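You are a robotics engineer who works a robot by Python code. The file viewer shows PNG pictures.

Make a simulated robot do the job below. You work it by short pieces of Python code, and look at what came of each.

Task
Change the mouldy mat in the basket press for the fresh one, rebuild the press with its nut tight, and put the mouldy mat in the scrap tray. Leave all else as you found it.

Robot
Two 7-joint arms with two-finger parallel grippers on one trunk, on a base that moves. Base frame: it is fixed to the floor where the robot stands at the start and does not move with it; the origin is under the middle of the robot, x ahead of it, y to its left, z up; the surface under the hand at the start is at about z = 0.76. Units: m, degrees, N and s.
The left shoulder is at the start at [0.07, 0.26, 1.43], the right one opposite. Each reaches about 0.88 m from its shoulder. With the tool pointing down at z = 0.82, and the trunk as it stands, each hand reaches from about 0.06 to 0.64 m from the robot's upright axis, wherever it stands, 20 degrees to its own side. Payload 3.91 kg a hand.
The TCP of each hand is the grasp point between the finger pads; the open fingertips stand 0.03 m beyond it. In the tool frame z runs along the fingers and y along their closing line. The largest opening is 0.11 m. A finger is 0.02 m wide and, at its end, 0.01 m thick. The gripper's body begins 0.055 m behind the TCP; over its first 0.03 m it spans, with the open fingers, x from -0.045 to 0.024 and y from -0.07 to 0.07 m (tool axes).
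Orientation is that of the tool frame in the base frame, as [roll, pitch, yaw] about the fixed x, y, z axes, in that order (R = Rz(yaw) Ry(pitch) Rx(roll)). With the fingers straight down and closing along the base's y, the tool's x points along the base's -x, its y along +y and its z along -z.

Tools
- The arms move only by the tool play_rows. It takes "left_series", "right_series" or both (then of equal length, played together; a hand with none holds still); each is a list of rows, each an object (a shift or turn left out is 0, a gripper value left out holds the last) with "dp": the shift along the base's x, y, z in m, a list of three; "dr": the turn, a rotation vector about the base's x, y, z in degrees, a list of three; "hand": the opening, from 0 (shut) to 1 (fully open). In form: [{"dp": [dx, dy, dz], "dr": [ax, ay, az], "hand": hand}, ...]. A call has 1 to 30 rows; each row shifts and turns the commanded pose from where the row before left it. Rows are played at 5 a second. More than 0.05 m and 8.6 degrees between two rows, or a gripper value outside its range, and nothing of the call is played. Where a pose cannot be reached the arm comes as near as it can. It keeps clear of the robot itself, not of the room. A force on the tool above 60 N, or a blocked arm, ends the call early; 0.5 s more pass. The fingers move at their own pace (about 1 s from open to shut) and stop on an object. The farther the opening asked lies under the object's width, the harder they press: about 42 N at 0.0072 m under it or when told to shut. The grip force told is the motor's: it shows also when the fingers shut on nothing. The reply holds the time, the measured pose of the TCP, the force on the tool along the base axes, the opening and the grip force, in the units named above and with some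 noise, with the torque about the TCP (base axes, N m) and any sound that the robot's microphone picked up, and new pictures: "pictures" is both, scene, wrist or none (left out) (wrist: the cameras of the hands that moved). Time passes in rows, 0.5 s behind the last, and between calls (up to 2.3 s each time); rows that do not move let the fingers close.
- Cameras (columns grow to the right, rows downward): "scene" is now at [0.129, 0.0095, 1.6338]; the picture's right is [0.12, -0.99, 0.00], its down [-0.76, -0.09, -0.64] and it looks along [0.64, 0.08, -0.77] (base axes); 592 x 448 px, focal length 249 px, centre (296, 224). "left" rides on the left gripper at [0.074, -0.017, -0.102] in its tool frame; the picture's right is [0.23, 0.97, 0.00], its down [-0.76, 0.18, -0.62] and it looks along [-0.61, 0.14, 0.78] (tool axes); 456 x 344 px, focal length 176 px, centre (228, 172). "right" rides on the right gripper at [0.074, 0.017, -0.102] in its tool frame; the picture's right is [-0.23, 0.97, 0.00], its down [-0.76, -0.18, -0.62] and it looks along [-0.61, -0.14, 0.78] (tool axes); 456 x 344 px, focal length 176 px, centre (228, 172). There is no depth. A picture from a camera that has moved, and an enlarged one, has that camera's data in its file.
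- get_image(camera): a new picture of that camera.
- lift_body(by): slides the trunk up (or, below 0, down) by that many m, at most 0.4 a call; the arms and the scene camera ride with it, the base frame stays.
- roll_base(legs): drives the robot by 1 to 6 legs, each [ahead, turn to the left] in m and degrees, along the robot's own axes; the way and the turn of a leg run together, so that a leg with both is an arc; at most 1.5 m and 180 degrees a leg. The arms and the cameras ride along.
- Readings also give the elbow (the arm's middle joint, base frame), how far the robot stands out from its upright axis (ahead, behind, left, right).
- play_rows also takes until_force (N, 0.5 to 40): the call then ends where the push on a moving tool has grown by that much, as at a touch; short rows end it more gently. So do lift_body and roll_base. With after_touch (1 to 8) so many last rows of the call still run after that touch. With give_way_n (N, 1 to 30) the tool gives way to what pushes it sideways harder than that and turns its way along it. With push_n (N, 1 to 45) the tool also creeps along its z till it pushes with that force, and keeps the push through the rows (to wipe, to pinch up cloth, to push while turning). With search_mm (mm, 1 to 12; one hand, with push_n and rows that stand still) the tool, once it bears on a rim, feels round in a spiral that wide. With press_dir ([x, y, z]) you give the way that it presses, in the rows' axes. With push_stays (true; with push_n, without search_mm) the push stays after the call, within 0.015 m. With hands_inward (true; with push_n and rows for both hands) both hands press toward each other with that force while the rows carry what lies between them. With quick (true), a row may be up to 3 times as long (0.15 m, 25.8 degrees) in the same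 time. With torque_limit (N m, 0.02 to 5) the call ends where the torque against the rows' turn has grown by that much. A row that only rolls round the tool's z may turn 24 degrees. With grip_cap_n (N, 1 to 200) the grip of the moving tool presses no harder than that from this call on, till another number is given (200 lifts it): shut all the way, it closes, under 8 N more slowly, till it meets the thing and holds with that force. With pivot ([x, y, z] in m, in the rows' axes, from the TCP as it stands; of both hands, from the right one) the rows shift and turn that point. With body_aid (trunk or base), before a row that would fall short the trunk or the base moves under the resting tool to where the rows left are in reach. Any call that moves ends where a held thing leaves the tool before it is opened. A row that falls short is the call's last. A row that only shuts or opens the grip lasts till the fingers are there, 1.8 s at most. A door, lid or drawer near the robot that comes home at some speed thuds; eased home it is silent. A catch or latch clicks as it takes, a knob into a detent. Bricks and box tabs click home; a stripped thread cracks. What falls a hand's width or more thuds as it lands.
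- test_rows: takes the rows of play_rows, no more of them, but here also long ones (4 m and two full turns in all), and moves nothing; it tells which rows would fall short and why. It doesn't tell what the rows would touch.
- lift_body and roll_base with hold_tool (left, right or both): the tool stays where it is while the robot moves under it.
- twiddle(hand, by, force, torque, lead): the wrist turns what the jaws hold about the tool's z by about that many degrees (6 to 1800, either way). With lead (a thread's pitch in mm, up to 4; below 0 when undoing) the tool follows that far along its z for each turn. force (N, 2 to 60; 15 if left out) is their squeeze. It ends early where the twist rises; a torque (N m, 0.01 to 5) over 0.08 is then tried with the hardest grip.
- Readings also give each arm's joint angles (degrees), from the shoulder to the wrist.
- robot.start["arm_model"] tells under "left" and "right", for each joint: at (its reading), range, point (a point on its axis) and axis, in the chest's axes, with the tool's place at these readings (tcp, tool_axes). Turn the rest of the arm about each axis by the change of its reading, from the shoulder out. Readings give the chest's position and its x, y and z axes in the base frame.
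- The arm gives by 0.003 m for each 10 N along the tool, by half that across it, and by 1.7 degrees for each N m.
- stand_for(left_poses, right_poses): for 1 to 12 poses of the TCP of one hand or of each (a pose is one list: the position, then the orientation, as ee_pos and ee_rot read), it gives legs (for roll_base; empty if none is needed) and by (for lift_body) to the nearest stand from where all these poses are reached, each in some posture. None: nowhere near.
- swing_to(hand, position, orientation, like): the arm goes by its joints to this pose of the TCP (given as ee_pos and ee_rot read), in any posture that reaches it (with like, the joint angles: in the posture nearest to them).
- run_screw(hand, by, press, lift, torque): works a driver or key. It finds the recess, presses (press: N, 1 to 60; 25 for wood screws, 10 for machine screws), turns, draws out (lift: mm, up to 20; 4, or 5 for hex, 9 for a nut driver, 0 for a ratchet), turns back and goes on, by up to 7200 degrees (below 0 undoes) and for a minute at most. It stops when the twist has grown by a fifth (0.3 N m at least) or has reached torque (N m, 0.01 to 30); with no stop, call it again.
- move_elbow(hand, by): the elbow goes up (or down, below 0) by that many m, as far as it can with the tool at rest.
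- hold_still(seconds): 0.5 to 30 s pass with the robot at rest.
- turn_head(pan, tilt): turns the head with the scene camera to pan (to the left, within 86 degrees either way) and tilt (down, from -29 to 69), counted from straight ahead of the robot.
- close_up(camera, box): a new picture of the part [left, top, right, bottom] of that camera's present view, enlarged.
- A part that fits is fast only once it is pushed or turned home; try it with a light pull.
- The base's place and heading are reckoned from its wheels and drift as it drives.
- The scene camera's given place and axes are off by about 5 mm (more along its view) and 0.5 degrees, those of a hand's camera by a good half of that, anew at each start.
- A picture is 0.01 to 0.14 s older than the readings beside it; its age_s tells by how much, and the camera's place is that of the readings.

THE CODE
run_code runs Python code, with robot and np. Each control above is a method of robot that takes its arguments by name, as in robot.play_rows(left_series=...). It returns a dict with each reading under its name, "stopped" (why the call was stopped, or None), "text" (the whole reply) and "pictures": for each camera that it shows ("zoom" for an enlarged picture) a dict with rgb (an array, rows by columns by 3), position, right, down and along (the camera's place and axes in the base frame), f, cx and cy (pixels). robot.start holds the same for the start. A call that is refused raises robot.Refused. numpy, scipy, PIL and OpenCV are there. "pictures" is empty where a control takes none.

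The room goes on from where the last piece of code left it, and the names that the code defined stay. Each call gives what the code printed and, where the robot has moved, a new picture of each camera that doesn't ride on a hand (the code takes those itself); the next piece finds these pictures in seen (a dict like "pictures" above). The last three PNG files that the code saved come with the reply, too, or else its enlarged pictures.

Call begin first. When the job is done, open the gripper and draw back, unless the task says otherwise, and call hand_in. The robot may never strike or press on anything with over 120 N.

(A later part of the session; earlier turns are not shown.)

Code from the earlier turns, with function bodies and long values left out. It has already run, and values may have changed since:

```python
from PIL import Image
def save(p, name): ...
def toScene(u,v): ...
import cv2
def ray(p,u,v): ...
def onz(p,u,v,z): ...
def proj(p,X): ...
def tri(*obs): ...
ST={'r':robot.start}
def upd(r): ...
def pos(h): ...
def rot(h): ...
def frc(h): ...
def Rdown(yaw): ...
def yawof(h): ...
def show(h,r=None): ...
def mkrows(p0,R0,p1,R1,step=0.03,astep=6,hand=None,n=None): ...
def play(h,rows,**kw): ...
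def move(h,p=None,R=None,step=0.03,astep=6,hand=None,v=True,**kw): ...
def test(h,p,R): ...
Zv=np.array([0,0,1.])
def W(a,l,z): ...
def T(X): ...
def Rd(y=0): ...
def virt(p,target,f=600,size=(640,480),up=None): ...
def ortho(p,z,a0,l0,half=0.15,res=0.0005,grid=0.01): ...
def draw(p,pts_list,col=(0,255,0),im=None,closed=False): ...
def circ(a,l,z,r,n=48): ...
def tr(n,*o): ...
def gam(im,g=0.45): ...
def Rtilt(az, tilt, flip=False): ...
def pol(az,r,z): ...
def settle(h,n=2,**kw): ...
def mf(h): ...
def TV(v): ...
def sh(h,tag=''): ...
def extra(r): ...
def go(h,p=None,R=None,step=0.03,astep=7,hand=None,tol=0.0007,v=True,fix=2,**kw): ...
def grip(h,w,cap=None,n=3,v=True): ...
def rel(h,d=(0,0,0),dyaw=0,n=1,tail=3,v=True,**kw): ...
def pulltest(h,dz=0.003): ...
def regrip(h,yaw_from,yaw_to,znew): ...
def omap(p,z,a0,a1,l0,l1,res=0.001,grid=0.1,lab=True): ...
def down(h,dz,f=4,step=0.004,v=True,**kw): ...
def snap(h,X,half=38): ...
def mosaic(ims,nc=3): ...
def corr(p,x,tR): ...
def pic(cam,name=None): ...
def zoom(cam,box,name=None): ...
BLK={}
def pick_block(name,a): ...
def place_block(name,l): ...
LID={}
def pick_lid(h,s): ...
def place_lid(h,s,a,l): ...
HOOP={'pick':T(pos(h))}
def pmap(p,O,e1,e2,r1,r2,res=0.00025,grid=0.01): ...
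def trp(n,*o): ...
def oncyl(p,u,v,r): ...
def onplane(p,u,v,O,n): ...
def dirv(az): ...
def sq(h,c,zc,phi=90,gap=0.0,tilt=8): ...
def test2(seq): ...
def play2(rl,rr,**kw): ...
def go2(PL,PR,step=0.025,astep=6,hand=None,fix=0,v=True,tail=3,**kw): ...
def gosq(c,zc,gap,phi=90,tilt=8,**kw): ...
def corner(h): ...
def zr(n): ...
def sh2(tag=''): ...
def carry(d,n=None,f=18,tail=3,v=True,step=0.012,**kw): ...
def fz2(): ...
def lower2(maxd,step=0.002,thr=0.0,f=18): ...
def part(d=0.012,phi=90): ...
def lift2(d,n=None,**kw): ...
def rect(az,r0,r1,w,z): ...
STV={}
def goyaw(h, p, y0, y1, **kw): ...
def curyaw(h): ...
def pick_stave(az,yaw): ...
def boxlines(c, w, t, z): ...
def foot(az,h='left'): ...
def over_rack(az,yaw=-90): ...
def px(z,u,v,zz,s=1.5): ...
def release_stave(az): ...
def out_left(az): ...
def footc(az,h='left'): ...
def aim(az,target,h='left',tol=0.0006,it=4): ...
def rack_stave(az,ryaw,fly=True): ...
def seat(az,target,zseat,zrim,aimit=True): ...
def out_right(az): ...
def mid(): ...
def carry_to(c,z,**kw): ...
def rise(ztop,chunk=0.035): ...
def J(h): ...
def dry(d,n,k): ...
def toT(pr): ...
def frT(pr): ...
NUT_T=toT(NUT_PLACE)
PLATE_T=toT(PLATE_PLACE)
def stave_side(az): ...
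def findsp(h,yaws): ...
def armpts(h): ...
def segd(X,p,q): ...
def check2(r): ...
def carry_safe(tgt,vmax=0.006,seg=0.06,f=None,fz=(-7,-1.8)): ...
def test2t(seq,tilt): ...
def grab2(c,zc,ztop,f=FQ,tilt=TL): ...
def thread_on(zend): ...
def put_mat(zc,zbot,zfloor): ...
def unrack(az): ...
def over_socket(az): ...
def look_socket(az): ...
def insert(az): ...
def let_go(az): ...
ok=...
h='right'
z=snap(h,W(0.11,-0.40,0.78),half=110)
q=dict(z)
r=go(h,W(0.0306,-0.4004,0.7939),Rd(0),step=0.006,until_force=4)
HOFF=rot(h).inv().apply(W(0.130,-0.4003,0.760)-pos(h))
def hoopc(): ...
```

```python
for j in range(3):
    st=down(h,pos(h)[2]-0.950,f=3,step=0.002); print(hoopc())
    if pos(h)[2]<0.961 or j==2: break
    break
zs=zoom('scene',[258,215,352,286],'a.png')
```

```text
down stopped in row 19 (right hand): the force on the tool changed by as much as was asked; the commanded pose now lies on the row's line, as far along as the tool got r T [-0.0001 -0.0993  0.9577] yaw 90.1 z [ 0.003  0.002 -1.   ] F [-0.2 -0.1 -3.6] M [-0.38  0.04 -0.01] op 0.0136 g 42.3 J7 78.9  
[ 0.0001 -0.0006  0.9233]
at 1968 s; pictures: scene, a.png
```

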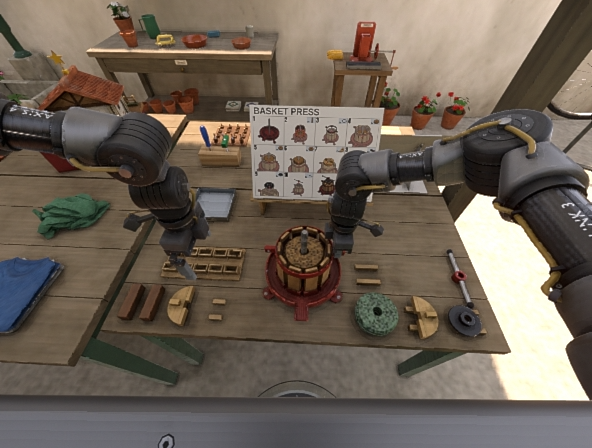

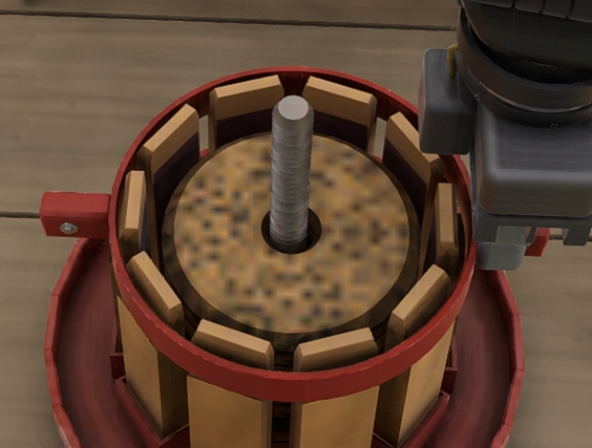

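```python
for j in range(4):
    rel(h,d=(0,0,-0.001))
    if mf(h)[2]>-1: break
grip(h,0.04); rel(h,d=(0,0,0.11),n=5,v=False)
def lid_look(h):
    p,R=frT(LID[h]['placeT']); t=LID[h]['placeT'][0]
    go(h,W(-0.08,np.sign(t[1])*0.26,1.04),R,fix=0,v=False,hand=0.06/0.11)
    go(h,p+0.07*Zv,R,fix=0,v=False)
    z=snap(h,p-0.012*Zv,half=75)
    return gam(omap(z,t[2]-0.014,t[0]-0.04,t[0]+0.04,t[1]-0.04,t[1]+0.04,res=0.00016,grid=0.01),0.7)
print(LID['left']['placeT'][0],LID['right']['placeT'][0])
Image.fromarray(np.hstack([lid_look('left'),lid_look('right')])).save('a.png')
zs=zoom('scene',[258,215,352,286],'b.png')
```

```text
r T [-0.0001 -0.0973  0.957 ] yaw 90.1 z [ 0.002  0.003 -1.   ] F [ 0.2 -0.2 -3.6] M [-0.3   0.02 -0.01] op 0.0136 g 41.7 J7 78.8  
 r T [-0.0002 -0.0974  0.957 ] yaw 90.0 z [ 0.     0.003 -1.   ] F [-0.4 -0.3  0.1] M [-0.23  0.05 -0.02] op 0.0136 g 41.7 J7 78.7  
grip r T [-0.0005 -0.0973  0.9569] yaw 90.0 z [ 0.     0.003 -1.   ] F [ 0.1  0.1 -0.2] M [-0.02 -0.02  0.  ] op 0.0396 g 0.1 J7 78.7  
[-0.1285  0.3909  0.8282] [-0.1282 -0.3841  0.8375]
at 1981 s; pictures: scene, a.png, b.png
```

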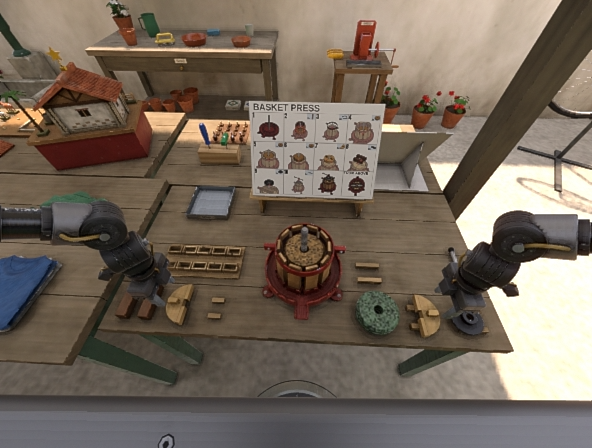

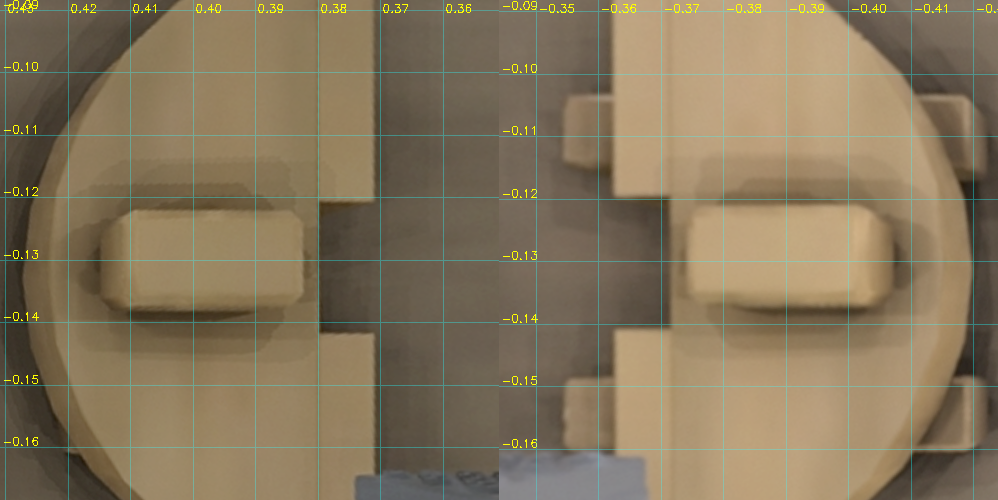

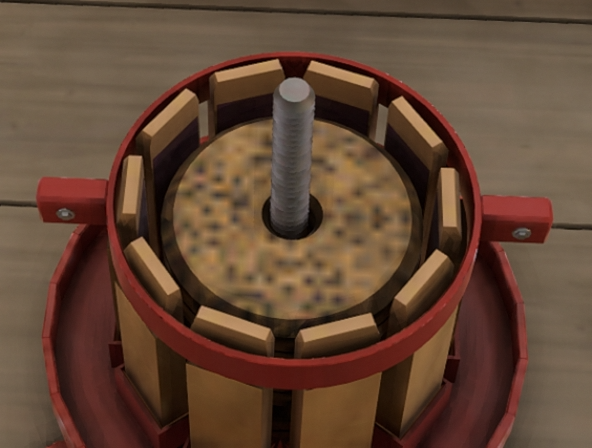

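```python
def lid_back(h,s):
    p,R=frT(LID[h]['placeT']); R=Rd(-90*s)
    go(h,p+0.03*Zv,R,hand=0.035/0.11,v=False)
    r=go(h,p,R,step=0.005,until_force=4); assert not r['stopped']
    grip(h,0.0,cap=25,n=4); assert 0.012<ST['r'][h+'_opening']<0.02
    dl=(T(pos(h))-LID[h]['placeT'][0])[1]
    rel(h,d=(0,0,0.03),n=4,v=False,tail=0); rel(h,d=(0,0,0.12),n=5,v=False)
    l=LID[h]['pick'][1]+dl
    go(h,W(-0.02,0.2*s,1.09),R,fix=0,v=False)
    go(h,W(0,l+0.012*s,1.09),R,fix=0,v=False)
    go(h,W(0,l+0.012*s,1.03),R,step=0.012,fix=0,v=False,until_force=3)
    r=go(h,W(0,l+0.0005*s,1.022),R,step=0.004,until_force=3); assert not r['stopped']
    r=go(h,W(0,l+0.0003*s,0.996),R,step=0.005,until_force=3); assert not r['stopped']
    st=down(h,0.016,f=3,step=0.002); assert st and pos(h)[2]<0.991
    rel(h,d=(0,0,-0.0007),v=False)
    grip(h,0.035,v=False); rel(h,d=(0,0,0.09),n=6,v=False)
    go(h,W(-0.06,0.27*s,1.08),R,fix=0,v=False)
lid_back('left',1); lid_back('right',-1)
go('left',W(0,0,1.08),Rd(-90),fix=0,hand=0.08/0.11,v=False)
z=snap('left',W(0,0,0.96),half=100)
Image.fromarray(gam(omap(z,0.952,-0.1,0.1,-0.1,0.1,res=0.00025,grid=0.02),0.7)).save('a.png')
```

```text
l T [-0.1276  0.3901  0.8284] yaw -89.9 z [-0.     0.002 -1.   ] F [-0.1  0.2  0. ] M [-0.02  0.03  0.  ] op 0.0346 g 0.0 J7 44.1  
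grip l T [-0.1279  0.3899  0.8285] yaw -89.9 z [ 0.007  0.002 -1.   ] F [ 0.2  0.1 -0.1] M [0.03 0.01 0.  ] op 0.0154 g 25.3 J7 44.1  
 l T [0.     0.0316 1.0233] yaw -90.4 z [-0.    -0.005 -1.   ] F [-0.4 -0.  -0.6] M [-0.01 -0.01 -0.01] op 0.0154 g 24.6 J7 81.8  
 l T [-0.0002  0.0344  0.9977] yaw -90.0 z [ 0.003 -0.002 -1.   ] F [-0.3 -0.  -0.8] M [-0.01  0.   -0.02] op 0.0154 g 24.5 J7 81.1  
down stopped in row 8 (left hand): the force on the tool changed by as much as was asked; the commanded pose now lies on the row's line, as far along as the tool got l T [0.0011 0.0339 0.9856] yaw -90.0 z [ 0.002 -0.    -1.   ] F [-0.5  0.1  0.3] M [ 0.03  0.05 -0.03] op 0.0154 g 24.9 J7 80.3  
 r T [-0.1285 -0.3842  0.8378] yaw 90.0 z [ 0.002 -0.002 -1.   ] F [-0.1 -0.1 -0.2] M [-0.03 -0.01  0.02] op 0.0346 g 0.1 J7 48.2  
grip r T [-0.1281 -0.3843  0.8374] yaw 90.0 z [-0.    -0.002 -1.   ] F [-0.  -0.1  0.4] M [ 0.02 -0.04  0.02] op 0.0154 g 24.8 J7 48.2  
 r T [-0.001  -0.0339  1.0224] yaw 90.1 z [-0.003 -0.003 -1.   ] F [-0.2 -0.3 -0.8] M [-0.    0.02 -0.01] op 0.0154 g 25.0 J7 85.6  
 r T [ 0.     -0.034   0.9956] yaw 90.1 z [-0.002 -0.003 -1.   ] F [ 0.2  0.3 -1. ] M [-0.02  0.01  0.01] op 0.0154 g 25.3 J7 84.3  
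down stopped in row 6 (right hand): the force on the tool changed by as much as was asked; the commanded pose now lies on the row's line, as far along as the tool got r T [ 0.0013 -0.0327  0.9875] yaw 90.1 z [-0.003 -0.003 -1.   ] F [-0.3  0.1 -0.6] M [ 0.02 -0.02 -0.01] op 0.0154 g 24.9 J7 84.7
at 2053 s; pictures: scene, a.png
```

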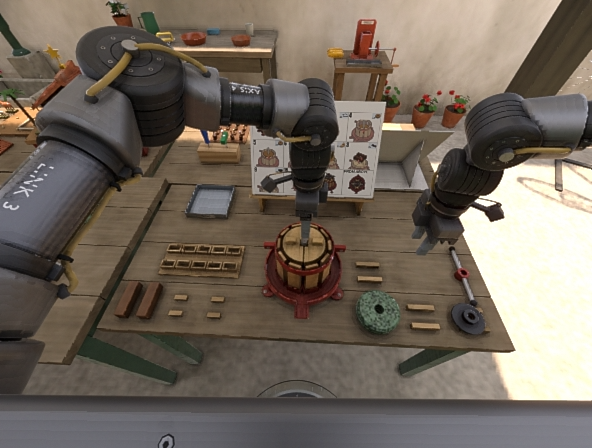

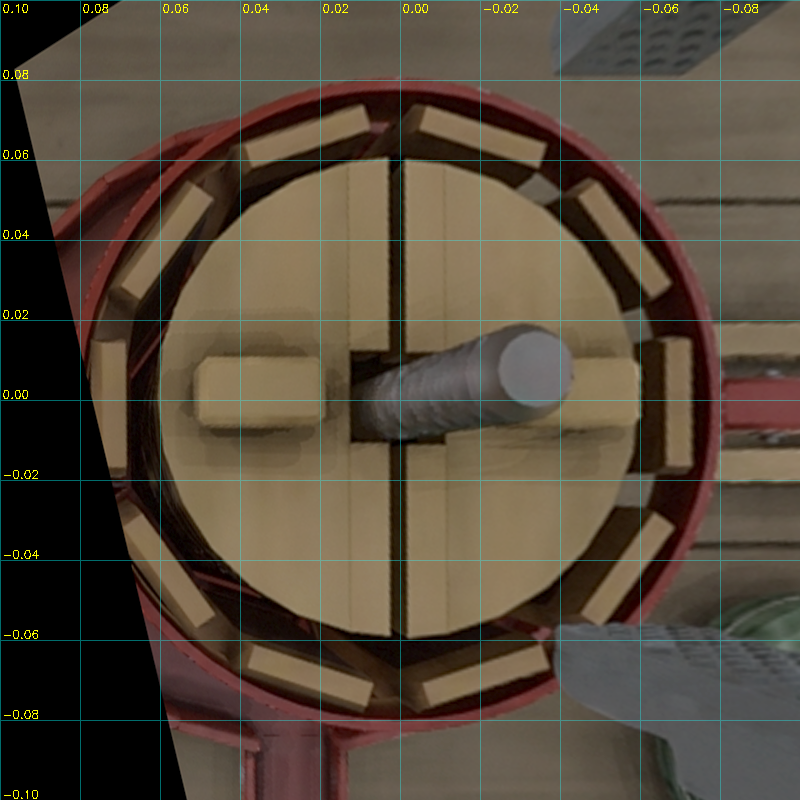

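```python
def block_back(name,a):
    h='left'; t=BLK[name]['placeT'][0]; p=W(*t); R=Rd(0)
    go(h,W(-0.08,0.28,1.06),Rd(-60),fix=0,v=False,hand=0.048/0.11)
    go(h,p+0.09*Zv,R,fix=0,v=False)
    go(h,p+0.03*Zv,R,v=False)
    r=go(h,p,R,step=0.005,until_force=4); assert not r['stopped']
    grip(h,0.0,cap=25,n=4); assert 0.028<ST['r']['left_opening']<0.034
    d=T(pos(h))-t; l=BLK[name]['pick'][1]-d[0]; zs_=BLK[name]['pick'][2]+d[2]
    rel(h,d=(0,0,0.03),n=4,v=False,tail=0); rel(h,d=(0,0,0.1),n=5,v=False)
    go(h,W(-0.08,0.28,1.06),Rd(-60),fix=0,v=False)
    go(h,W(a*1.2,l,1.10),Rd(-90),fix=0,v=False)
    r=go(h,W(a*1.1,l,1.04),Rd(-90),step=0.012,until_force=3,fix=1,v=False); assert not r['stopped']
    r=go(h,W(a,l,1.016),Rd(-90),step=0.005,until_force=3); assert not r['stopped']
    st=down(h,0.018,f=3,step=0.002); assert st and pos(h)[2]<zs_+0.003
    rel(h,d=(0,0,-0.0007),v=False)
    grip(h,0.042,v=False); rel(h,d=(0,0,0.08),n=6,v=False)
block_back('rear',0.0275); block_back('front',-0.0268)
go('left',W(0,0,1.10),Rd(-90),fix=0,hand=0.08/0.11,v=False)
z=snap('left',W(0,0,0.98),half=100)
Image.fromarray(gam(omap(z,0.984,-0.1,0.1,-0.1,0.1,res=0.00025,grid=0.02),0.7)).save('a.png')
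go('left',W(-0.06,0.27,1.08),Rd(-90),fix=0,v=False)
```

```text
l T [-0.1454  0.48    0.8149] yaw -0.1 z [-0.007  0.005 -1.   ] F [-0.  -0.  -0.5] M [-0.04  0.   -0.02] op 0.0476 g 0.1 J7 119.3  
grip l T [-0.1449  0.4805  0.8159] yaw -0.1 z [-0.007  0.005 -1.   ] F [-0.1  0.   0.3] M [ 0.01 -0.03 -0.01] op 0.0313 g 23.6 J7 119.2  
OFF 0.004 l T [-0.0793  0.2798  1.0557] yaw -60.1 z [-0.002 -0.003 -1.   ] F [-0.1 -0.2 -1. ] M [ 0.01  0.01 -0.02] op 0.0313 g 23.2 J7 104.6  
 l T [0.0271 0.0255 1.015 ] yaw -90.0 z [-0.005 -0.003 -1.   ] F [-0.1 -0.3 -0.7] M [ 0.03 -0.01  0.  ] op 0.0313 g 23.9 J7 76.0  
down stopped in row 6 (left hand): the force on the tool changed by as much as was asked; the commanded pose now lies on the row's line, as far along as the tool got l T [0.0267 0.0257 1.0073] yaw -90.0 z [-0.003 -0.002 -1.   ] F [-0.4 -0.2  0.9] M [ 0.04 -0.    0.01] op 0.0313 g 23.1 J7 75.7  
 l T [-0.1438  0.5493  0.8157] yaw 0.2 z [-0.003 -0.    -1.   ] F [-0.2  0.2  0.2] M [-0.02  0.01 -0.03] op 0.0482 g 0.0 J7 110.7  
grip l T [-0.1436  0.5496  0.8154] yaw 0.2 z [-0.005 -0.    -1.   ] F [-0.3  0.1  0.3] M [-0.02  0.01 -0.01] op 0.0313 g 23.0 J7 110.6  
 l T [-0.0273  0.0227  1.0153] yaw -89.9 z [ 0.002  0.002 -1.   ] F [-0.2  0.  -0.9] M [ 0.03 -0.03  0.  ] op 0.0313 g 23.4 J7 87.6  
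down stopped in row 6 (left hand): the force on the tool changed by as much as was asked; the commanded pose now lies on the row's line, as far along as the tool got l T [-0.0268  0.0233  1.0065] yaw -90.2 z [-0.005  0.004 -1.   ] F [ 0.2 -0.4  0.5] M [ 0.08 -0.01  0.01] op 0.0313 g 23.3 J7 86.2
at 2133 s; pictures: scene, a.png
```

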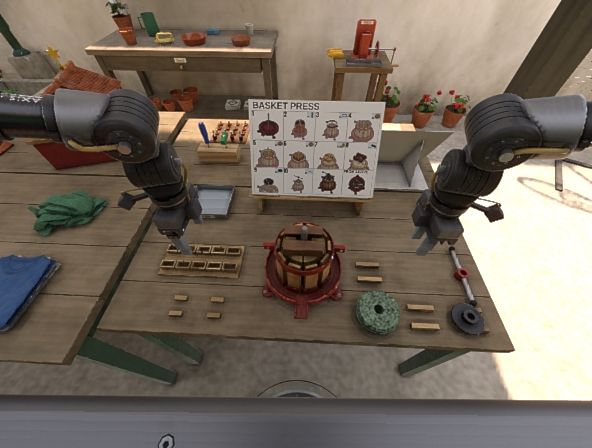

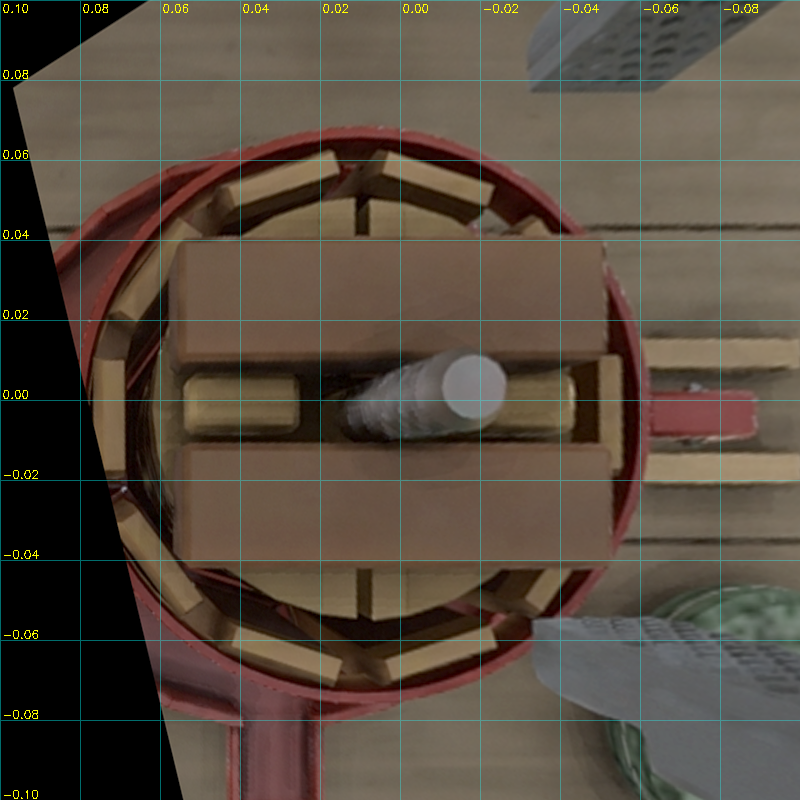

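```python
h='right'; t=PLATE_T[0]; p=W(*t); R=Rd(60)
go(h,p+0.12*Zv,R,fix=0,v=False,hand=0.06/0.11)
go(h,p+0.03*Zv,R,v=False)
z0=snap(h,p-0.018*Zv,half=45)
r=go(h,p,R,step=0.005,until_force=4); assert not r['stopped']
grip(h,0.0,cap=200,n=4)
rel(h,d=(0,0,0.03),n=4,v=True); 
def toolmap(h,ztool,half=0.025,zoomhalf=50):
    M=rot(h).as_matrix(); O=pos(h)+M[:,2]*ztool; z=snap(h,O,half=zoomhalf)
    return pmap(z,O,M[:,1],M[:,0],(-half,half),(-half,half),res=0.0001,grid=0.005)
Image.fromarray(toolmap(h,0.018)).save('a.png')
```

```text
r T [-0.1306 -0.4979  0.8216] yaw 60.0 z [ 0.005  0.001 -1.   ] F [0.  0.1 0.1] M [-0.01  0.04  0.01] op 0.0603 g 0.0 J7 59.3  
grip r T [-0.1304 -0.4983  0.8214] yaw 60.0 z [ 0.003  0.002 -1.   ] F [-0.2  0.2  0.5] M [-0.09 -0.06  0.  ] op 0.0376 g 42.1 J7 59.2  
 r T [-0.13   -0.497   0.8521] yaw 60.0 z [ 0.003  0.002 -1.   ] F [-0.1 -0.2 -4.6] M [-0.02 -0.02  0.03] op 0.0376 g 42.0 J7 60.3
at 2144 s; pictures: scene, a.png
```

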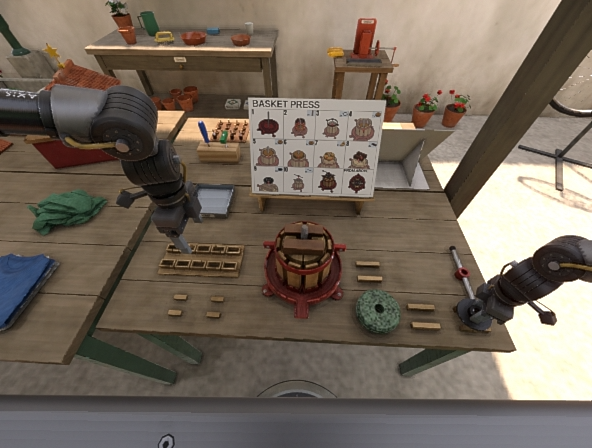

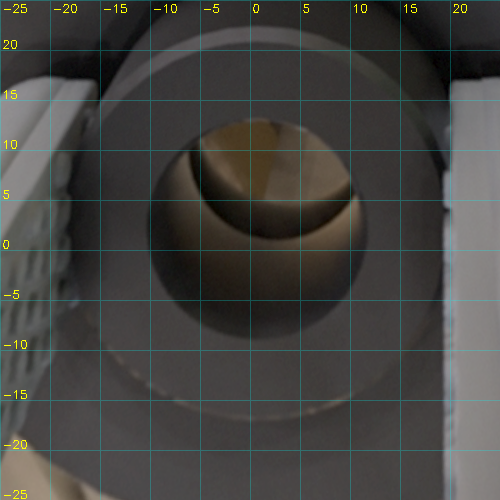

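```python
rel(h,d=(0,0,0.1),n=5,v=False)
go(h,W(-0.05,-0.3,1.08),Rd(90),fix=0,v=False)
go(h,W(0,0.001,1.095),Rd(90),fix=1,v=False)
go(h,W(0,0.001,1.076),Rd(90),step=0.006,until_force=3)
st=down(h,pos(h)[2]-1.018,f=4,step=0.002)
z=snap(h,W(0,0,1.0),half=90); save(z,'a.png')
```

```text
r T [-0.0001  0.001   1.0757] yaw 89.8 z [-0.002  0.    -1.   ] F [ 0.  -0.2 -5. ] M [-0.03  0.01 -0.02] op 0.0376 g 42.0 J7 88.6  
down stopped in row 27 (right hand): the force on the tool changed by as much as was asked; the commanded pose now lies on the row's line, as far along as the tool got r T [-0.0004 -0.0003  1.0271] yaw 89.8 z [-0.002  0.    -1.   ] F [ 0.5 -0.  -4.6] M [-0.01  0.01  0.01] op 0.0376 g 41.8 J7 87.5
at 2162 s; pictures: scene, a.png
```

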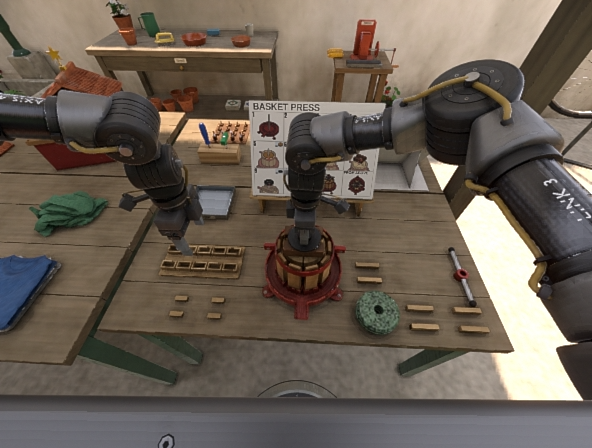

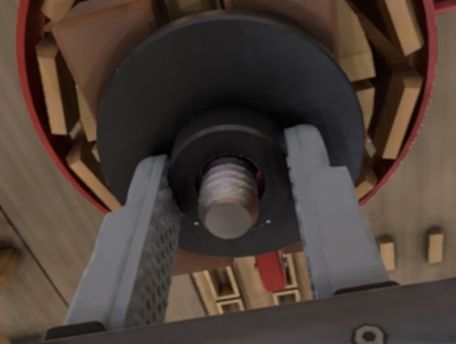

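```python
for j in range(4):
    rel(h,d=(0,0,-0.001))
    if mf(h)[2]>-1.5: break
grip(h,0.06); rel(h,d=(0,0,0.07),n=5,v=False)
t=NUT_T[0]; p=W(*t); R=Rd(180); print(t)
goyaw(h,W(0,-0.3,1.08),90,140); go(h,p+0.13*Zv,R,fix=0,v=False)
go(h,p+0.035*Zv,R,v=True)
Image.fromarray(toolmap(h,0.0375)).save('a.png')
```

```text
r T [ 0.0001 -0.0001  1.0269] yaw 89.8 z [ 0.     0.002 -1.   ] F [ 0.1 -0.  -3. ] M [ 0.03 -0.05  0.01] op 0.0376 g 42.0 J7 87.4  
 r T [-0.0001 -0.      1.0268] yaw 89.8 z [ 0.002  0.002 -1.   ] F [ 1.1 -0.  -0.2] M [ 0.08 -0.08  0.  ] op 0.0376 g 41.9 J7 87.5  
grip r T [-0.0003  0.0012  1.0252] yaw 89.8 z [ 0.     0.002 -1.   ] F [ 0.3 -0.  -0.7] M [ 0.06 -0.02  0.03] op 0.0598 g 0.1 J7 87.4  
[ 0.0218 -0.5386  0.7957]
 r T [ 0.022  -0.5388  0.8308] yaw -179.9 z [ 0.007  0.002 -1.   ] F [-0.2 -0.2  0. ] M [-0.03 -0.02 -0.01] op 0.0598 g 0.1 J7 -70.2
at 2176 s; pictures: scene, a.png
```

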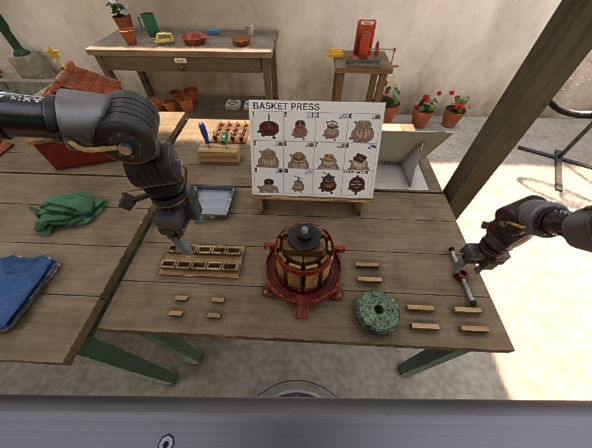

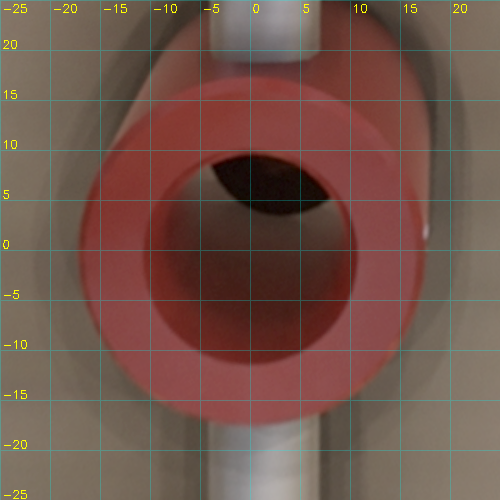

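```python
r=go(h,p,R,step=0.005,until_force=4); assert not r['stopped']
grip(h,0.0,cap=200,n=4); NZ=pos(h)[2]-0.7957
rel(h,d=(0,0,0.03),n=4,v=True)
i1=toolmap(h,0.0025)
rel(h,d=(0,0,0.12),n=5,v=False)
go(h,W(0,-0.3,1.10),Rd(240),fix=0,v=False)
go(h,W(0,0,1.10),Rd(270),fix=1,v=False)
go(h,W(0,0,1.072),Rd(270),step=0.006,until_force=3)
st=down(h,0.025,f=4,step=0.002)
z=snap(h,W(0,0,1.04),half=45)
Image.fromarray(np.hstack([i1,cv2.resize(z['rgb'],(663,500))[:i1.shape[0]]])).save('a.png')
```

```text
r T [ 0.021  -0.5389  0.7963] yaw 179.8 z [ 0.002  0.005 -1.   ] F [-0.1  0.1  0.2] M [ 0.05 -0.01 -0.02] op 0.0598 g 0.0 J7 -70.6  
grip r T [ 0.0208 -0.5387  0.796 ] yaw -179.9 z [-0.002  0.003 -1.   ] F [ 0.7 -0.1  0.4] M [-0.09 -0.08  0.01] op 0.0339 g 42.0 J7 -70.9  
 r T [ 0.0211 -0.5391  0.8272] yaw -179.9 z [-0.002  0.005 -1.   ] F [-0.   0.  -3.3] M [-0.   -0.01  0.02] op 0.0339 g 42.4 J7 -70.7  
 r T [-0.0002 -0.0007  1.0719] yaw -90.4 z [ 0.     0.002 -1.   ] F [ 0.2 -0.1 -3.2] M [ 0.02  0.02 -0.04] op 0.0339 g 42.1 J7 -91.0  
down stopped in row 8 (right hand): the force on the tool changed by as much as was asked; the commanded pose now lies on the row's line, as far along as the tool got r T [-0.0002  0.0028  1.0611] yaw -90.3 z [ 0.     0.003 -1.   ] F [-1.8  3.6 -2.7] M [ 0.25  0.07 -0.03] op 0.0339 g 42.5 J7 -91.3
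at 2199 s; pictures: scene, a.png
```

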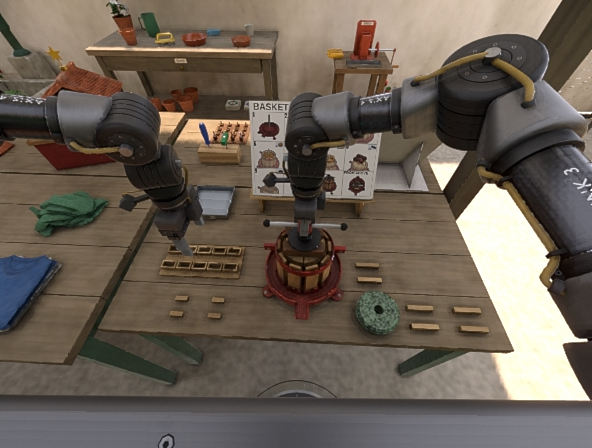

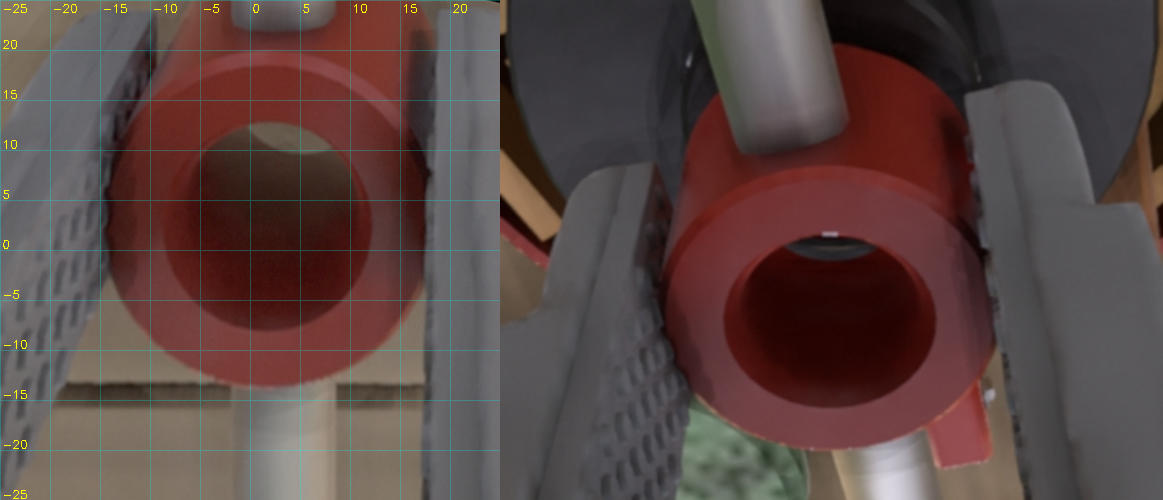

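```python
def relieve(h,k=0.0004,thr=2.0):
    F=TV(mf(h)); F[2]=0
    if np.linalg.norm(F)>thr: rel(h,d=F*k,v=False)
relieve(h); sh(h)
rel(h,d=(0,0,-0.002),n=2)
for i in range(4):
    r=rel(h,d=(0,0,-0.0005),dyaw=-45,n=8,torque_limit=0.8)
    if r['stopped']: break
    relieve(h)
```

```text
r T [-0.0002  0.0028  1.0611] yaw -90.4 z [ 0.     0.003 -1.   ] F [ 0.7  3.4 -2.4] M [0.29 0.09 0.01] op 0.0339 g 42.2 J7 -91.1  
 r T [-0.0002  0.0028  1.0611] yaw -90.0 z [-0.     0.002 -1.   ] F [1.7 3.4 2.5] M [ 0.1   0.31 -0.09] op 0.0339 g 41.6 J7 -91.4  
 r T [0.0001 0.0019 1.0618] yaw -135.0 z [ 0.002  0.002 -1.   ] F [3.5 1.5 2.7] M [ 0.44  0.08 -0.03] op 0.0339 g 41.5 J7 -48.4  
 r T [0.0011 0.0009 1.0603] yaw -179.9 z [ 0.002 -0.002 -1.   ] F [ 2.3 -2.2  4.9] M [0.36 0.25 0.  ] op 0.0339 g 41.2 J7 -3.7  
 r T [ 0.     -0.0011  1.0592] yaw 135.0 z [ 0.002 -0.002 -1.   ] F [ 0.1 -2.   6.7] M [0.29 0.14 0.  ] op 0.0339 g 41.8 J7 41.0  
 r T [-0.0007 -0.0013  1.059 ] yaw 90.1 z [ 0.    -0.005 -1.   ] F [-4.5 -5.5  6.2] M [-0.21  0.03  0.06] op 0.0339 g 42.2 J7 85.9
at 2213 s; pictures: scene
```

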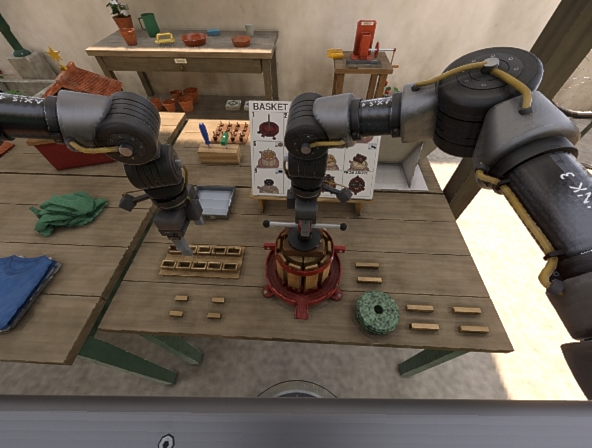

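```python
dz,f=pulltest(h,0.006)
rel(h,d=(0,0,-0.0045),n=2)
assert dz<0.002 and f<-5
nin=1
def stroke(z,lim=0.6):
    regrip(h,90,270,z)
    for i in range(3):
        r=rel(h,d=(0,0,-0.00067),dyaw=-60,n=10,torque_limit=lim,v=(i==2))
        if r['stopped']: sh(h); return True
    return False
def regrip(h,yaw_from,yaw_to,znew):
    grip(h,0.06,n=1,v=False)
    rel(h,d=(0,0,0.045),n=3,v=False)
    goyaw(h,W(0,0,znew+0.045),yaw_from,yaw_to)
    r=go(h,W(0,0,znew),Rd(yaw_to),step=0.01,until_force=8,fix=1,v=False)
    assert not r['stopped'], r['stopped']
    grip(h,0.0,n=4)
for k in range(4):
    st=stroke(1.0595-0.002*nin); nin+=1
    if st: break
print(nin)
go('left',pol(110,0.25,1.02),Rtilt(110,45),fix=0,v=False,hand=1)
z=snap('left',W(0,0,1.01),half=40); Image.fromarray(gam(virt(z,W(0,0,1.01),f=1500,size=(600,450))['rgb'],0.6)).save('a.png')
```

```text
pull: dz 0.0000  Fz 5.8 -> -9.9
 r T [-0.0008 -0.0014  1.059 ] yaw 90.0 z [-0.002 -0.002 -1.   ] F [-0.7 -0.5  1.9] M [-0.07  0.07 -0.03] op 0.0339 g 41.9 J7 87.8  
grip r T [-0.0019  0.001   1.0581] yaw -90.2 z [-0.    -0.002 -1.   ] F [ 1.4 -0.   0.3] M [-0.26 -0.21 -0.03] op 0.034 g 41.7 J7 -83.8  
 r T [-0.0006  0.0007  1.0554] yaw 89.5 z [ 0.     0.002 -1.   ] F [ 3.9 -0.1  0.6] M [-0.14  0.01  0.02] op 0.034 g 41.9 J7 87.0  
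grip r T [-0.0008  0.0024  1.0538] yaw -89.7 z [-0.002 -0.005 -1.   ] F [-1.7 -0.4 -0.1] M [0.04 0.05 0.02] op 0.0339 g 41.8 J7 -85.1  
 r T [-0.0009  0.0007  1.0512] yaw 90.2 z [ 0.002  0.005 -1.   ] F [-0.6  1.3  0.3] M [-0.13  0.05 -0.06] op 0.0339 g 42.4 J7 87.0  
grip r T [-0.0006 -0.0002  1.0543] yaw -90.3 z [-0.007 -0.002 -1.   ] F [-1.9 -0.2 -0.1] M [ 0.03 -0.25  0.  ] op 0.0338 g 42.4 J7 -84.8  
 r T [-0.0005  0.0001  1.0517] yaw 89.7 z [ 0.005  0.002 -1.   ] F [-2.3 -0.3  2.8] M [-0.15 -0.12  0.04] op 0.0338 g 41.8 J7 88.2  
grip r T [-0.0016  0.0001  1.0513] yaw -90.0 z [-0.002 -0.002 -1.   ] F [-1.1 -0.2  0.1] M [-0.02 -0.02 -0.01] op 0.034 g 41.5 J7 -84.8  
 r T [-0.0016 -0.0002  1.0491] yaw 90.0 z [ 0.002  0.002 -1.   ] F [0.1 0.9 3. ] M [ 0.28  0.15 -0.04] op 0.034 g 42.1 J7 87.2  
5
at 2306 s; pictures: scene, a.png
```

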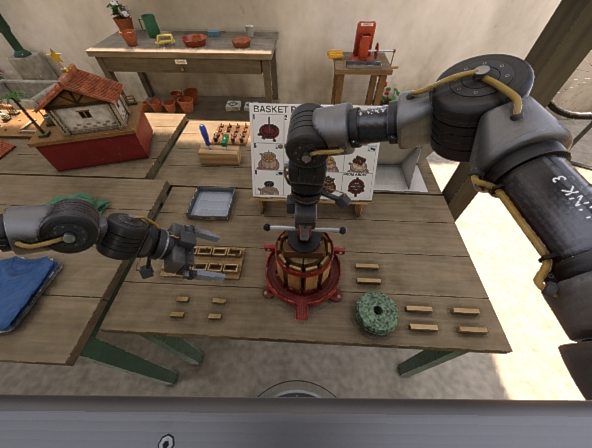

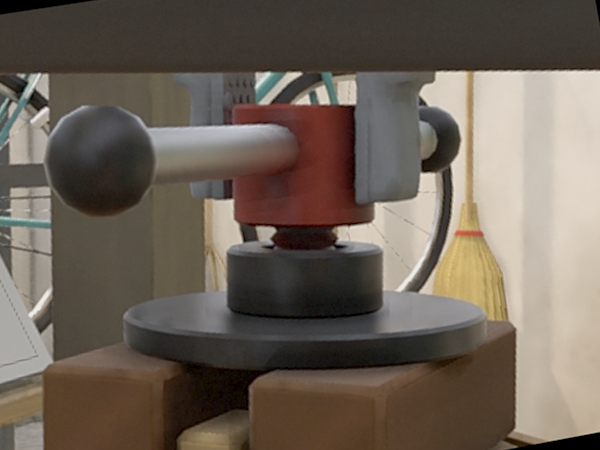

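```python
for k in range(4):
    st=stroke(1.0595-0.002*nin,lim=0.5); nin+=1
    if st: break
print(nin,st)
z=snap('left',W(0,0,1.01),half=40); Image.fromarray(gam(virt(z,W(0,0,1.01),f=1500,size=(600,450))['rgb'],0.6)).save('a.png')
```

```text
grip r T [-0.0005  0.0008  1.0503] yaw -90.2 z [-0.    -0.002 -1.   ] F [1.4 0.2 0.7] M [0.06 0.05 0.02] op 0.034 g 42.2 J7 -84.3  
 r T [-0.0008 -0.0006  1.0486] yaw 90.1 z [-0.002  0.002 -1.   ] F [ 0.9 -2.7  1.8] M [-0.02 -0.05  0.1 ] op 0.034 g 42.4 J7 87.1  
grip r T [-0.0007 -0.0008  1.0475] yaw -90.4 z [ 0.     0.005 -1.   ] F [-1.8  0.5  0.3] M [0.12 0.01 0.03] op 0.0341 g 42.2 J7 -85.1  
 r T [-0.001   0.0009  1.0457] yaw 89.8 z [-0.002 -0.002 -1.   ] F [-3.1  1.4  2.6] M [-0.09  0.25  0.01] op 0.0341 g 42.1 J7 86.7  
grip r T [-0.0004  0.0026  1.0455] yaw -90.0 z [-0.     0.002 -1.   ] F [-2.  -0.4  0.4] M [0.02 0.16 0.01] op 0.0343 g 41.8 J7 -85.1  
 r T [-0.0006 -0.0018  1.0447] yaw 89.6 z [ 0.002 -0.004 -1.   ] F [ 1.3 -4.7  3.6] M [-0.16  0.21  0.02] op 0.0343 g 42.5 J7 86.7  
grip r T [-0.0015  0.0001  1.0419] yaw -89.8 z [ 0.    -0.002 -1.   ] F [ 1.2 -0.2  0.4] M [-0.02  0.46  0.04] op 0.034 g 42.1 J7 -85.3  
 r T [ 0.0002 -0.0004  1.0437] yaw -124.1 z [ 0.002  0.    -1.   ] F [1.3 0.2 1.7] M [-0.08 -0.06 -0.32] op 0.034 g 41.6 J7 -54.4 STOP stopped in row 7 (right hand): the torque grew by the amount asked; the commanded pose is now the measured one stopped in row 7 (right hand): the torque grew by the amount asked; the commanded pose is now the measured one
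9 True
at 2389 s; pictures: scene, a.png
```

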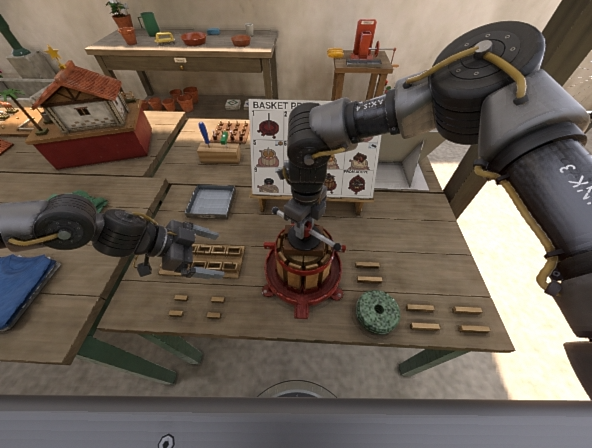

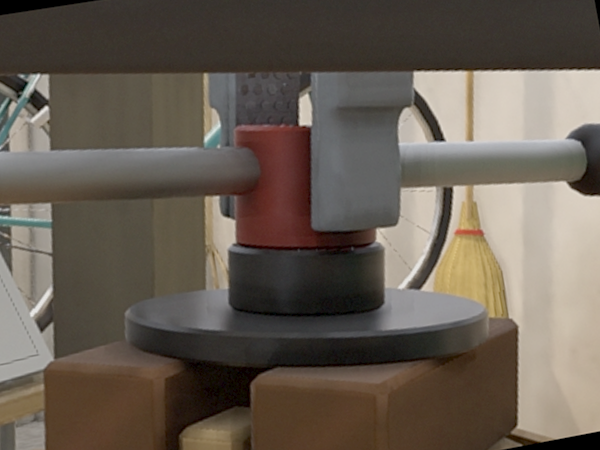

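```python
def mz(h,n=4):
    v=[]
    for i in range(n): settle(h,1); v.append(ST['r'][h+'_ft_torque'][2])
    return np.mean(v)
i0=snap(h,W(0,0,1.035),half=80)
for i in range(10):
    r=rel(h,dyaw=-1.5,n=1,tail=2,v=False); m=mz(h,3)
    print(i,'yaw %.1f'%curyaw(h),'Mz %.2f'%m,'z %.4f'%pos(h)[2],TV(mf(h)).round(1),extra(r))
    if m>0.9: break
i1=snap(h,W(0,0,1.035),half=80)
Image.fromarray(np.hstack([i0['rgb'],i1['rgb']])).save('a.png')
```

```text
0 yaw 235.6 Mz 0.45 z 1.0437 [ 3.  -0.6  1.4] 
1 yaw 234.3 Mz 0.45 z 1.0437 [ 3.1 -0.5  0.9] 
2 yaw 232.9 Mz 0.56 z 1.0437 [ 3.4 -0.7  0.8] 
3 yaw 231.5 Mz 0.49 z 1.0437 [ 3.2 -0.6  0.8] 
4 yaw 230.0 Mz 0.49 z 1.0437 [-0.3 -1.3 -0.2] 
5 yaw 228.1 Mz 0.60 z 1.0437 [-0.8 -3.3  0.1] 
6 yaw 227.0 Mz 0.48 z 1.0437 [-1.1 -0.8  0.2] 
7 yaw 225.4 Mz 0.61 z 1.0437 [ 2.5 -0.5  0.2] 
8 yaw 224.3 Mz 0.64 z 1.0437 [-0.1 -0.5 -0.1] 
9 yaw 222.5 Mz 0.65 z 1.0437 [-1.   0.1  0.1]
at 2406 s; pictures: scene, a.png
```

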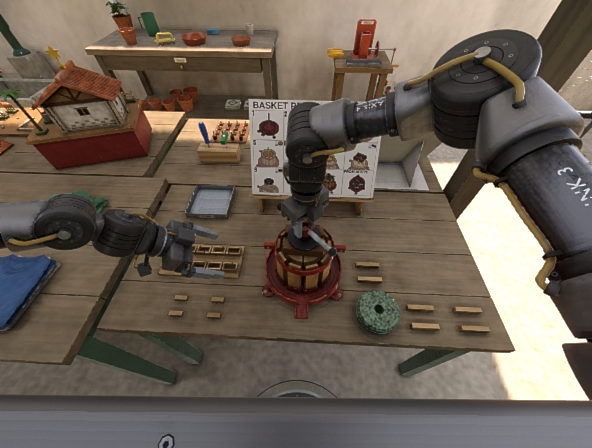

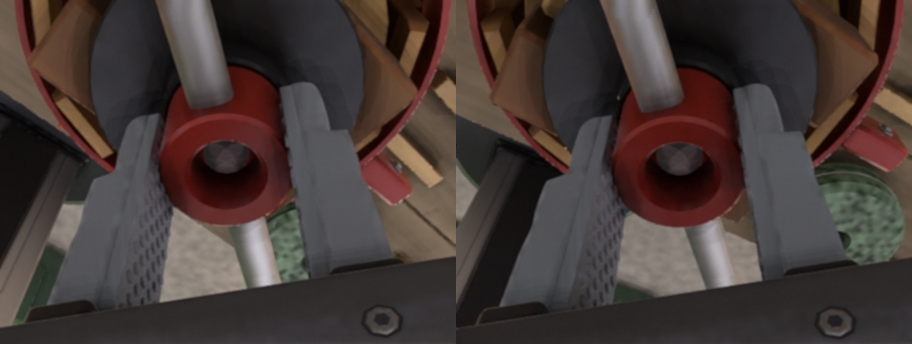

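```python
for i in range(12):
    r=rel(h,d=(0,0,-0.00004),dyaw=-4,n=2,tail=2,v=False); m=mz(h,3)
    print(i,'yaw %.1f'%curyaw(h),'Mz %.2f'%m,'z %.4f'%pos(h)[2],TV(mf(h)).round(1),extra(r))
    if m>1.25: break
i2=snap(h,W(0,0,1.035),half=80)
Image.fromarray(np.hstack([i1['rgb'],i2['rgb']])).save('a.png')
z=snap('left',W(0,0,0.98),half=70); Image.fromarray(gam(virt(z,W(0,0,0.98),f=1000,size=(700,520))['rgb'],0.6)).save('b.png')
```

```text
0 yaw 218.3 Mz 0.59 z 1.0438 [ 2.7 -0.3 -0.2] 
1 yaw 214.4 Mz 0.51 z 1.0424 [ 2.   2.  -0.1] 
2 yaw 210.3 Mz 0.44 z 1.0426 [0.5 1.3 0.5] 
3 yaw 206.1 Mz 0.39 z 1.0427 [ 0.2 -0.3 -0.3] 
4 yaw 202.2 Mz 0.28 z 1.0428 [-0.5 -0.   0.2] 
5 yaw 197.7 Mz 0.14 z 1.0429 [ 1.4 -0.4  0.2] 
6 yaw 193.5 Mz 0.07 z 1.0429 [-0.4 -3.2  1. ] 
7 yaw 189.2 Mz -0.09 z 1.0429 [ 2.2 -0.5  0.9] 
8 yaw 186.3 Mz 0.51 z 1.0430 [-0.6 -1.1 -0.3] 
9 yaw 182.7 Mz 0.72 z 1.0430 [-0.5 -0.5 -0.1] 
10 yaw 178.4 Mz 0.55 z 1.0430 [ 2.1 -0.2  0.1] 
11 yaw 174.5 Mz 0.61 z 1.0431 [-1.  -2.5 -0.2]
at 2428 s; pictures: scene, a.png, b.png
```

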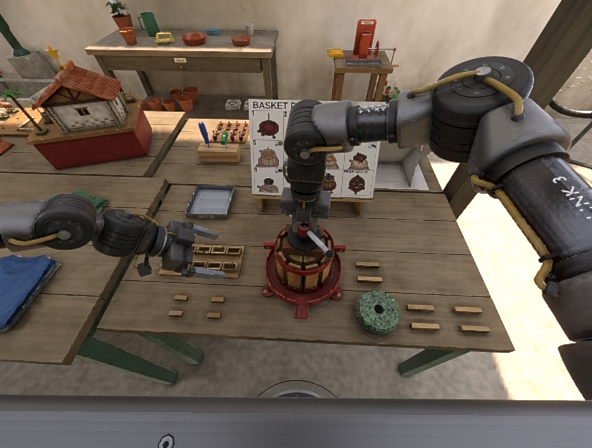

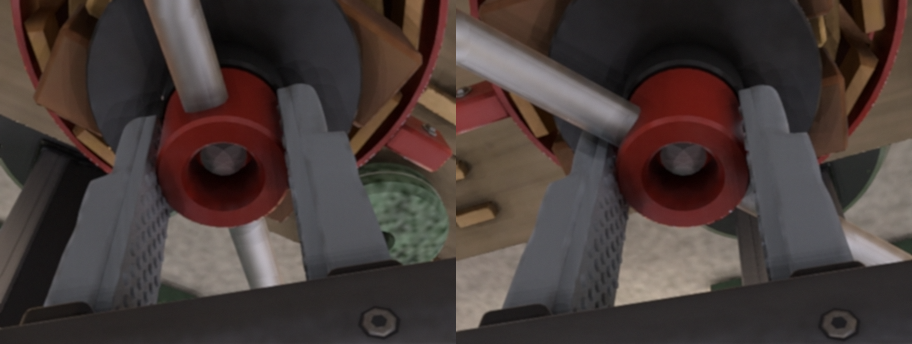

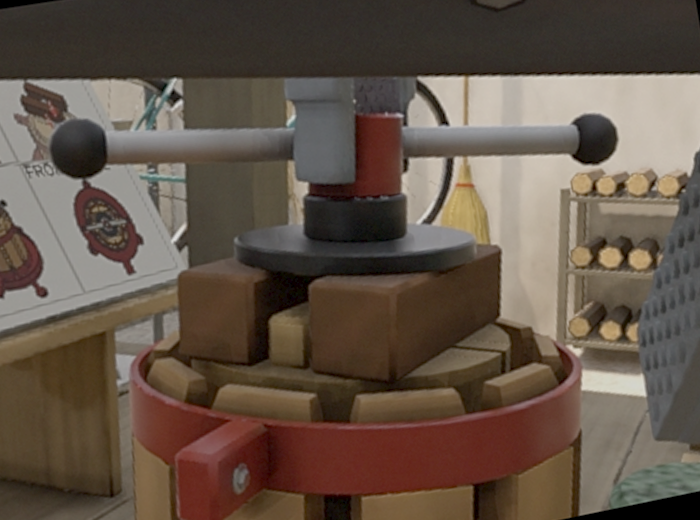

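```python
grip(h,0.09)
go(h,W(-0.0003,0,1.046),Rd(curyaw(h)),v=True)
def bar_angle():
    z=zoom('scene',[262,205,350,272]); return z
log=[]
for i in range(30):
    r=rel(h,dyaw=-2,n=1,tail=1,v=False); m=mz(h,2); log.append((curyaw(h),m))
    print(i,'yaw %.1f'%curyaw(h),'Mz %.2f'%m,TV(mf(h)).round(1),ST['r']['right_opening'],extra(r))
    if m>1.3: break
i3=snap(h,W(0,0,1.035),half=120); save(i3,'a.png')
```

```text
grip r T [-0.0002  0.0017  1.0427] yaw 173.4 z [-0.002 -0.002 -1.   ] F [-0.4 -0.6 -0.3] M [ 0.04 -0.02 -0.02] op 0.0897 g 0.1 J7 2.7  
 r T [ 0.     -0.0002  1.0456] yaw 173.4 z [-0.002 -0.002 -1.   ] F [ 0.4 -0.2 -0.2] M [-0.   -0.04 -0.01] op 0.0897 g 0.1 J7 2.7  
0 yaw 171.6 Mz 0.01 [ 0.4 -0.  -0.5] 0.0897 
1 yaw 169.6 Mz -0.04 [ 0.4  0.2 -0.2] 0.0897 
2 yaw 167.6 Mz -0.03 [0.2 0.4 0.1] 0.0897 
3 yaw 165.7 Mz -0.01 [0.1 0.1 0.3] 0.0897 
4 yaw 163.6 Mz 0.01 [ 0.2 -0.4  0.1] 0.0897 
5 yaw 161.6 Mz 0.01 [ 0.3 -0.1 -0.1] 0.0897 
6 yaw 159.6 Mz 0.01 [0.3 0.  0.5] 0.0897 
7 yaw 157.7 Mz -0.01 [ 0.1 -0.2 -0.1] 0.0897 
8 yaw 155.6 Mz 0.00 [-0.  -0.4  0.4] 0.0897 
9 yaw 153.6 Mz -0.01 [ 0.  -0.1  0.1] 0.0897 
10 yaw 151.6 Mz -0.01 [-0.3  0.1  0.1] 0.0897 
11 yaw 149.7 Mz 0.03 [-0.8  0.4  0.7] 0.0898 
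12 yaw 148.7 Mz 0.61 [-0.5 -0.3  0.1] 0.0897 
13 yaw 147.2 Mz 0.82 [0.1 1.6 0.1] 0.0905 
14 yaw 145.2 Mz 0.94 [-0.   2.4  0.4] 0.0903 
15 yaw 143.2 Mz 0.92 [-1.4  0.  -2.8] 0.0906 
16 yaw 141.4 Mz 0.98 [-0.9 -0.4 -3. ] 0.0906 
17 yaw 140.4 Mz 1.73 [-0.1 -0.8 -2.6] 0.0906
at 2452 s; pictures: scene, a.png
```

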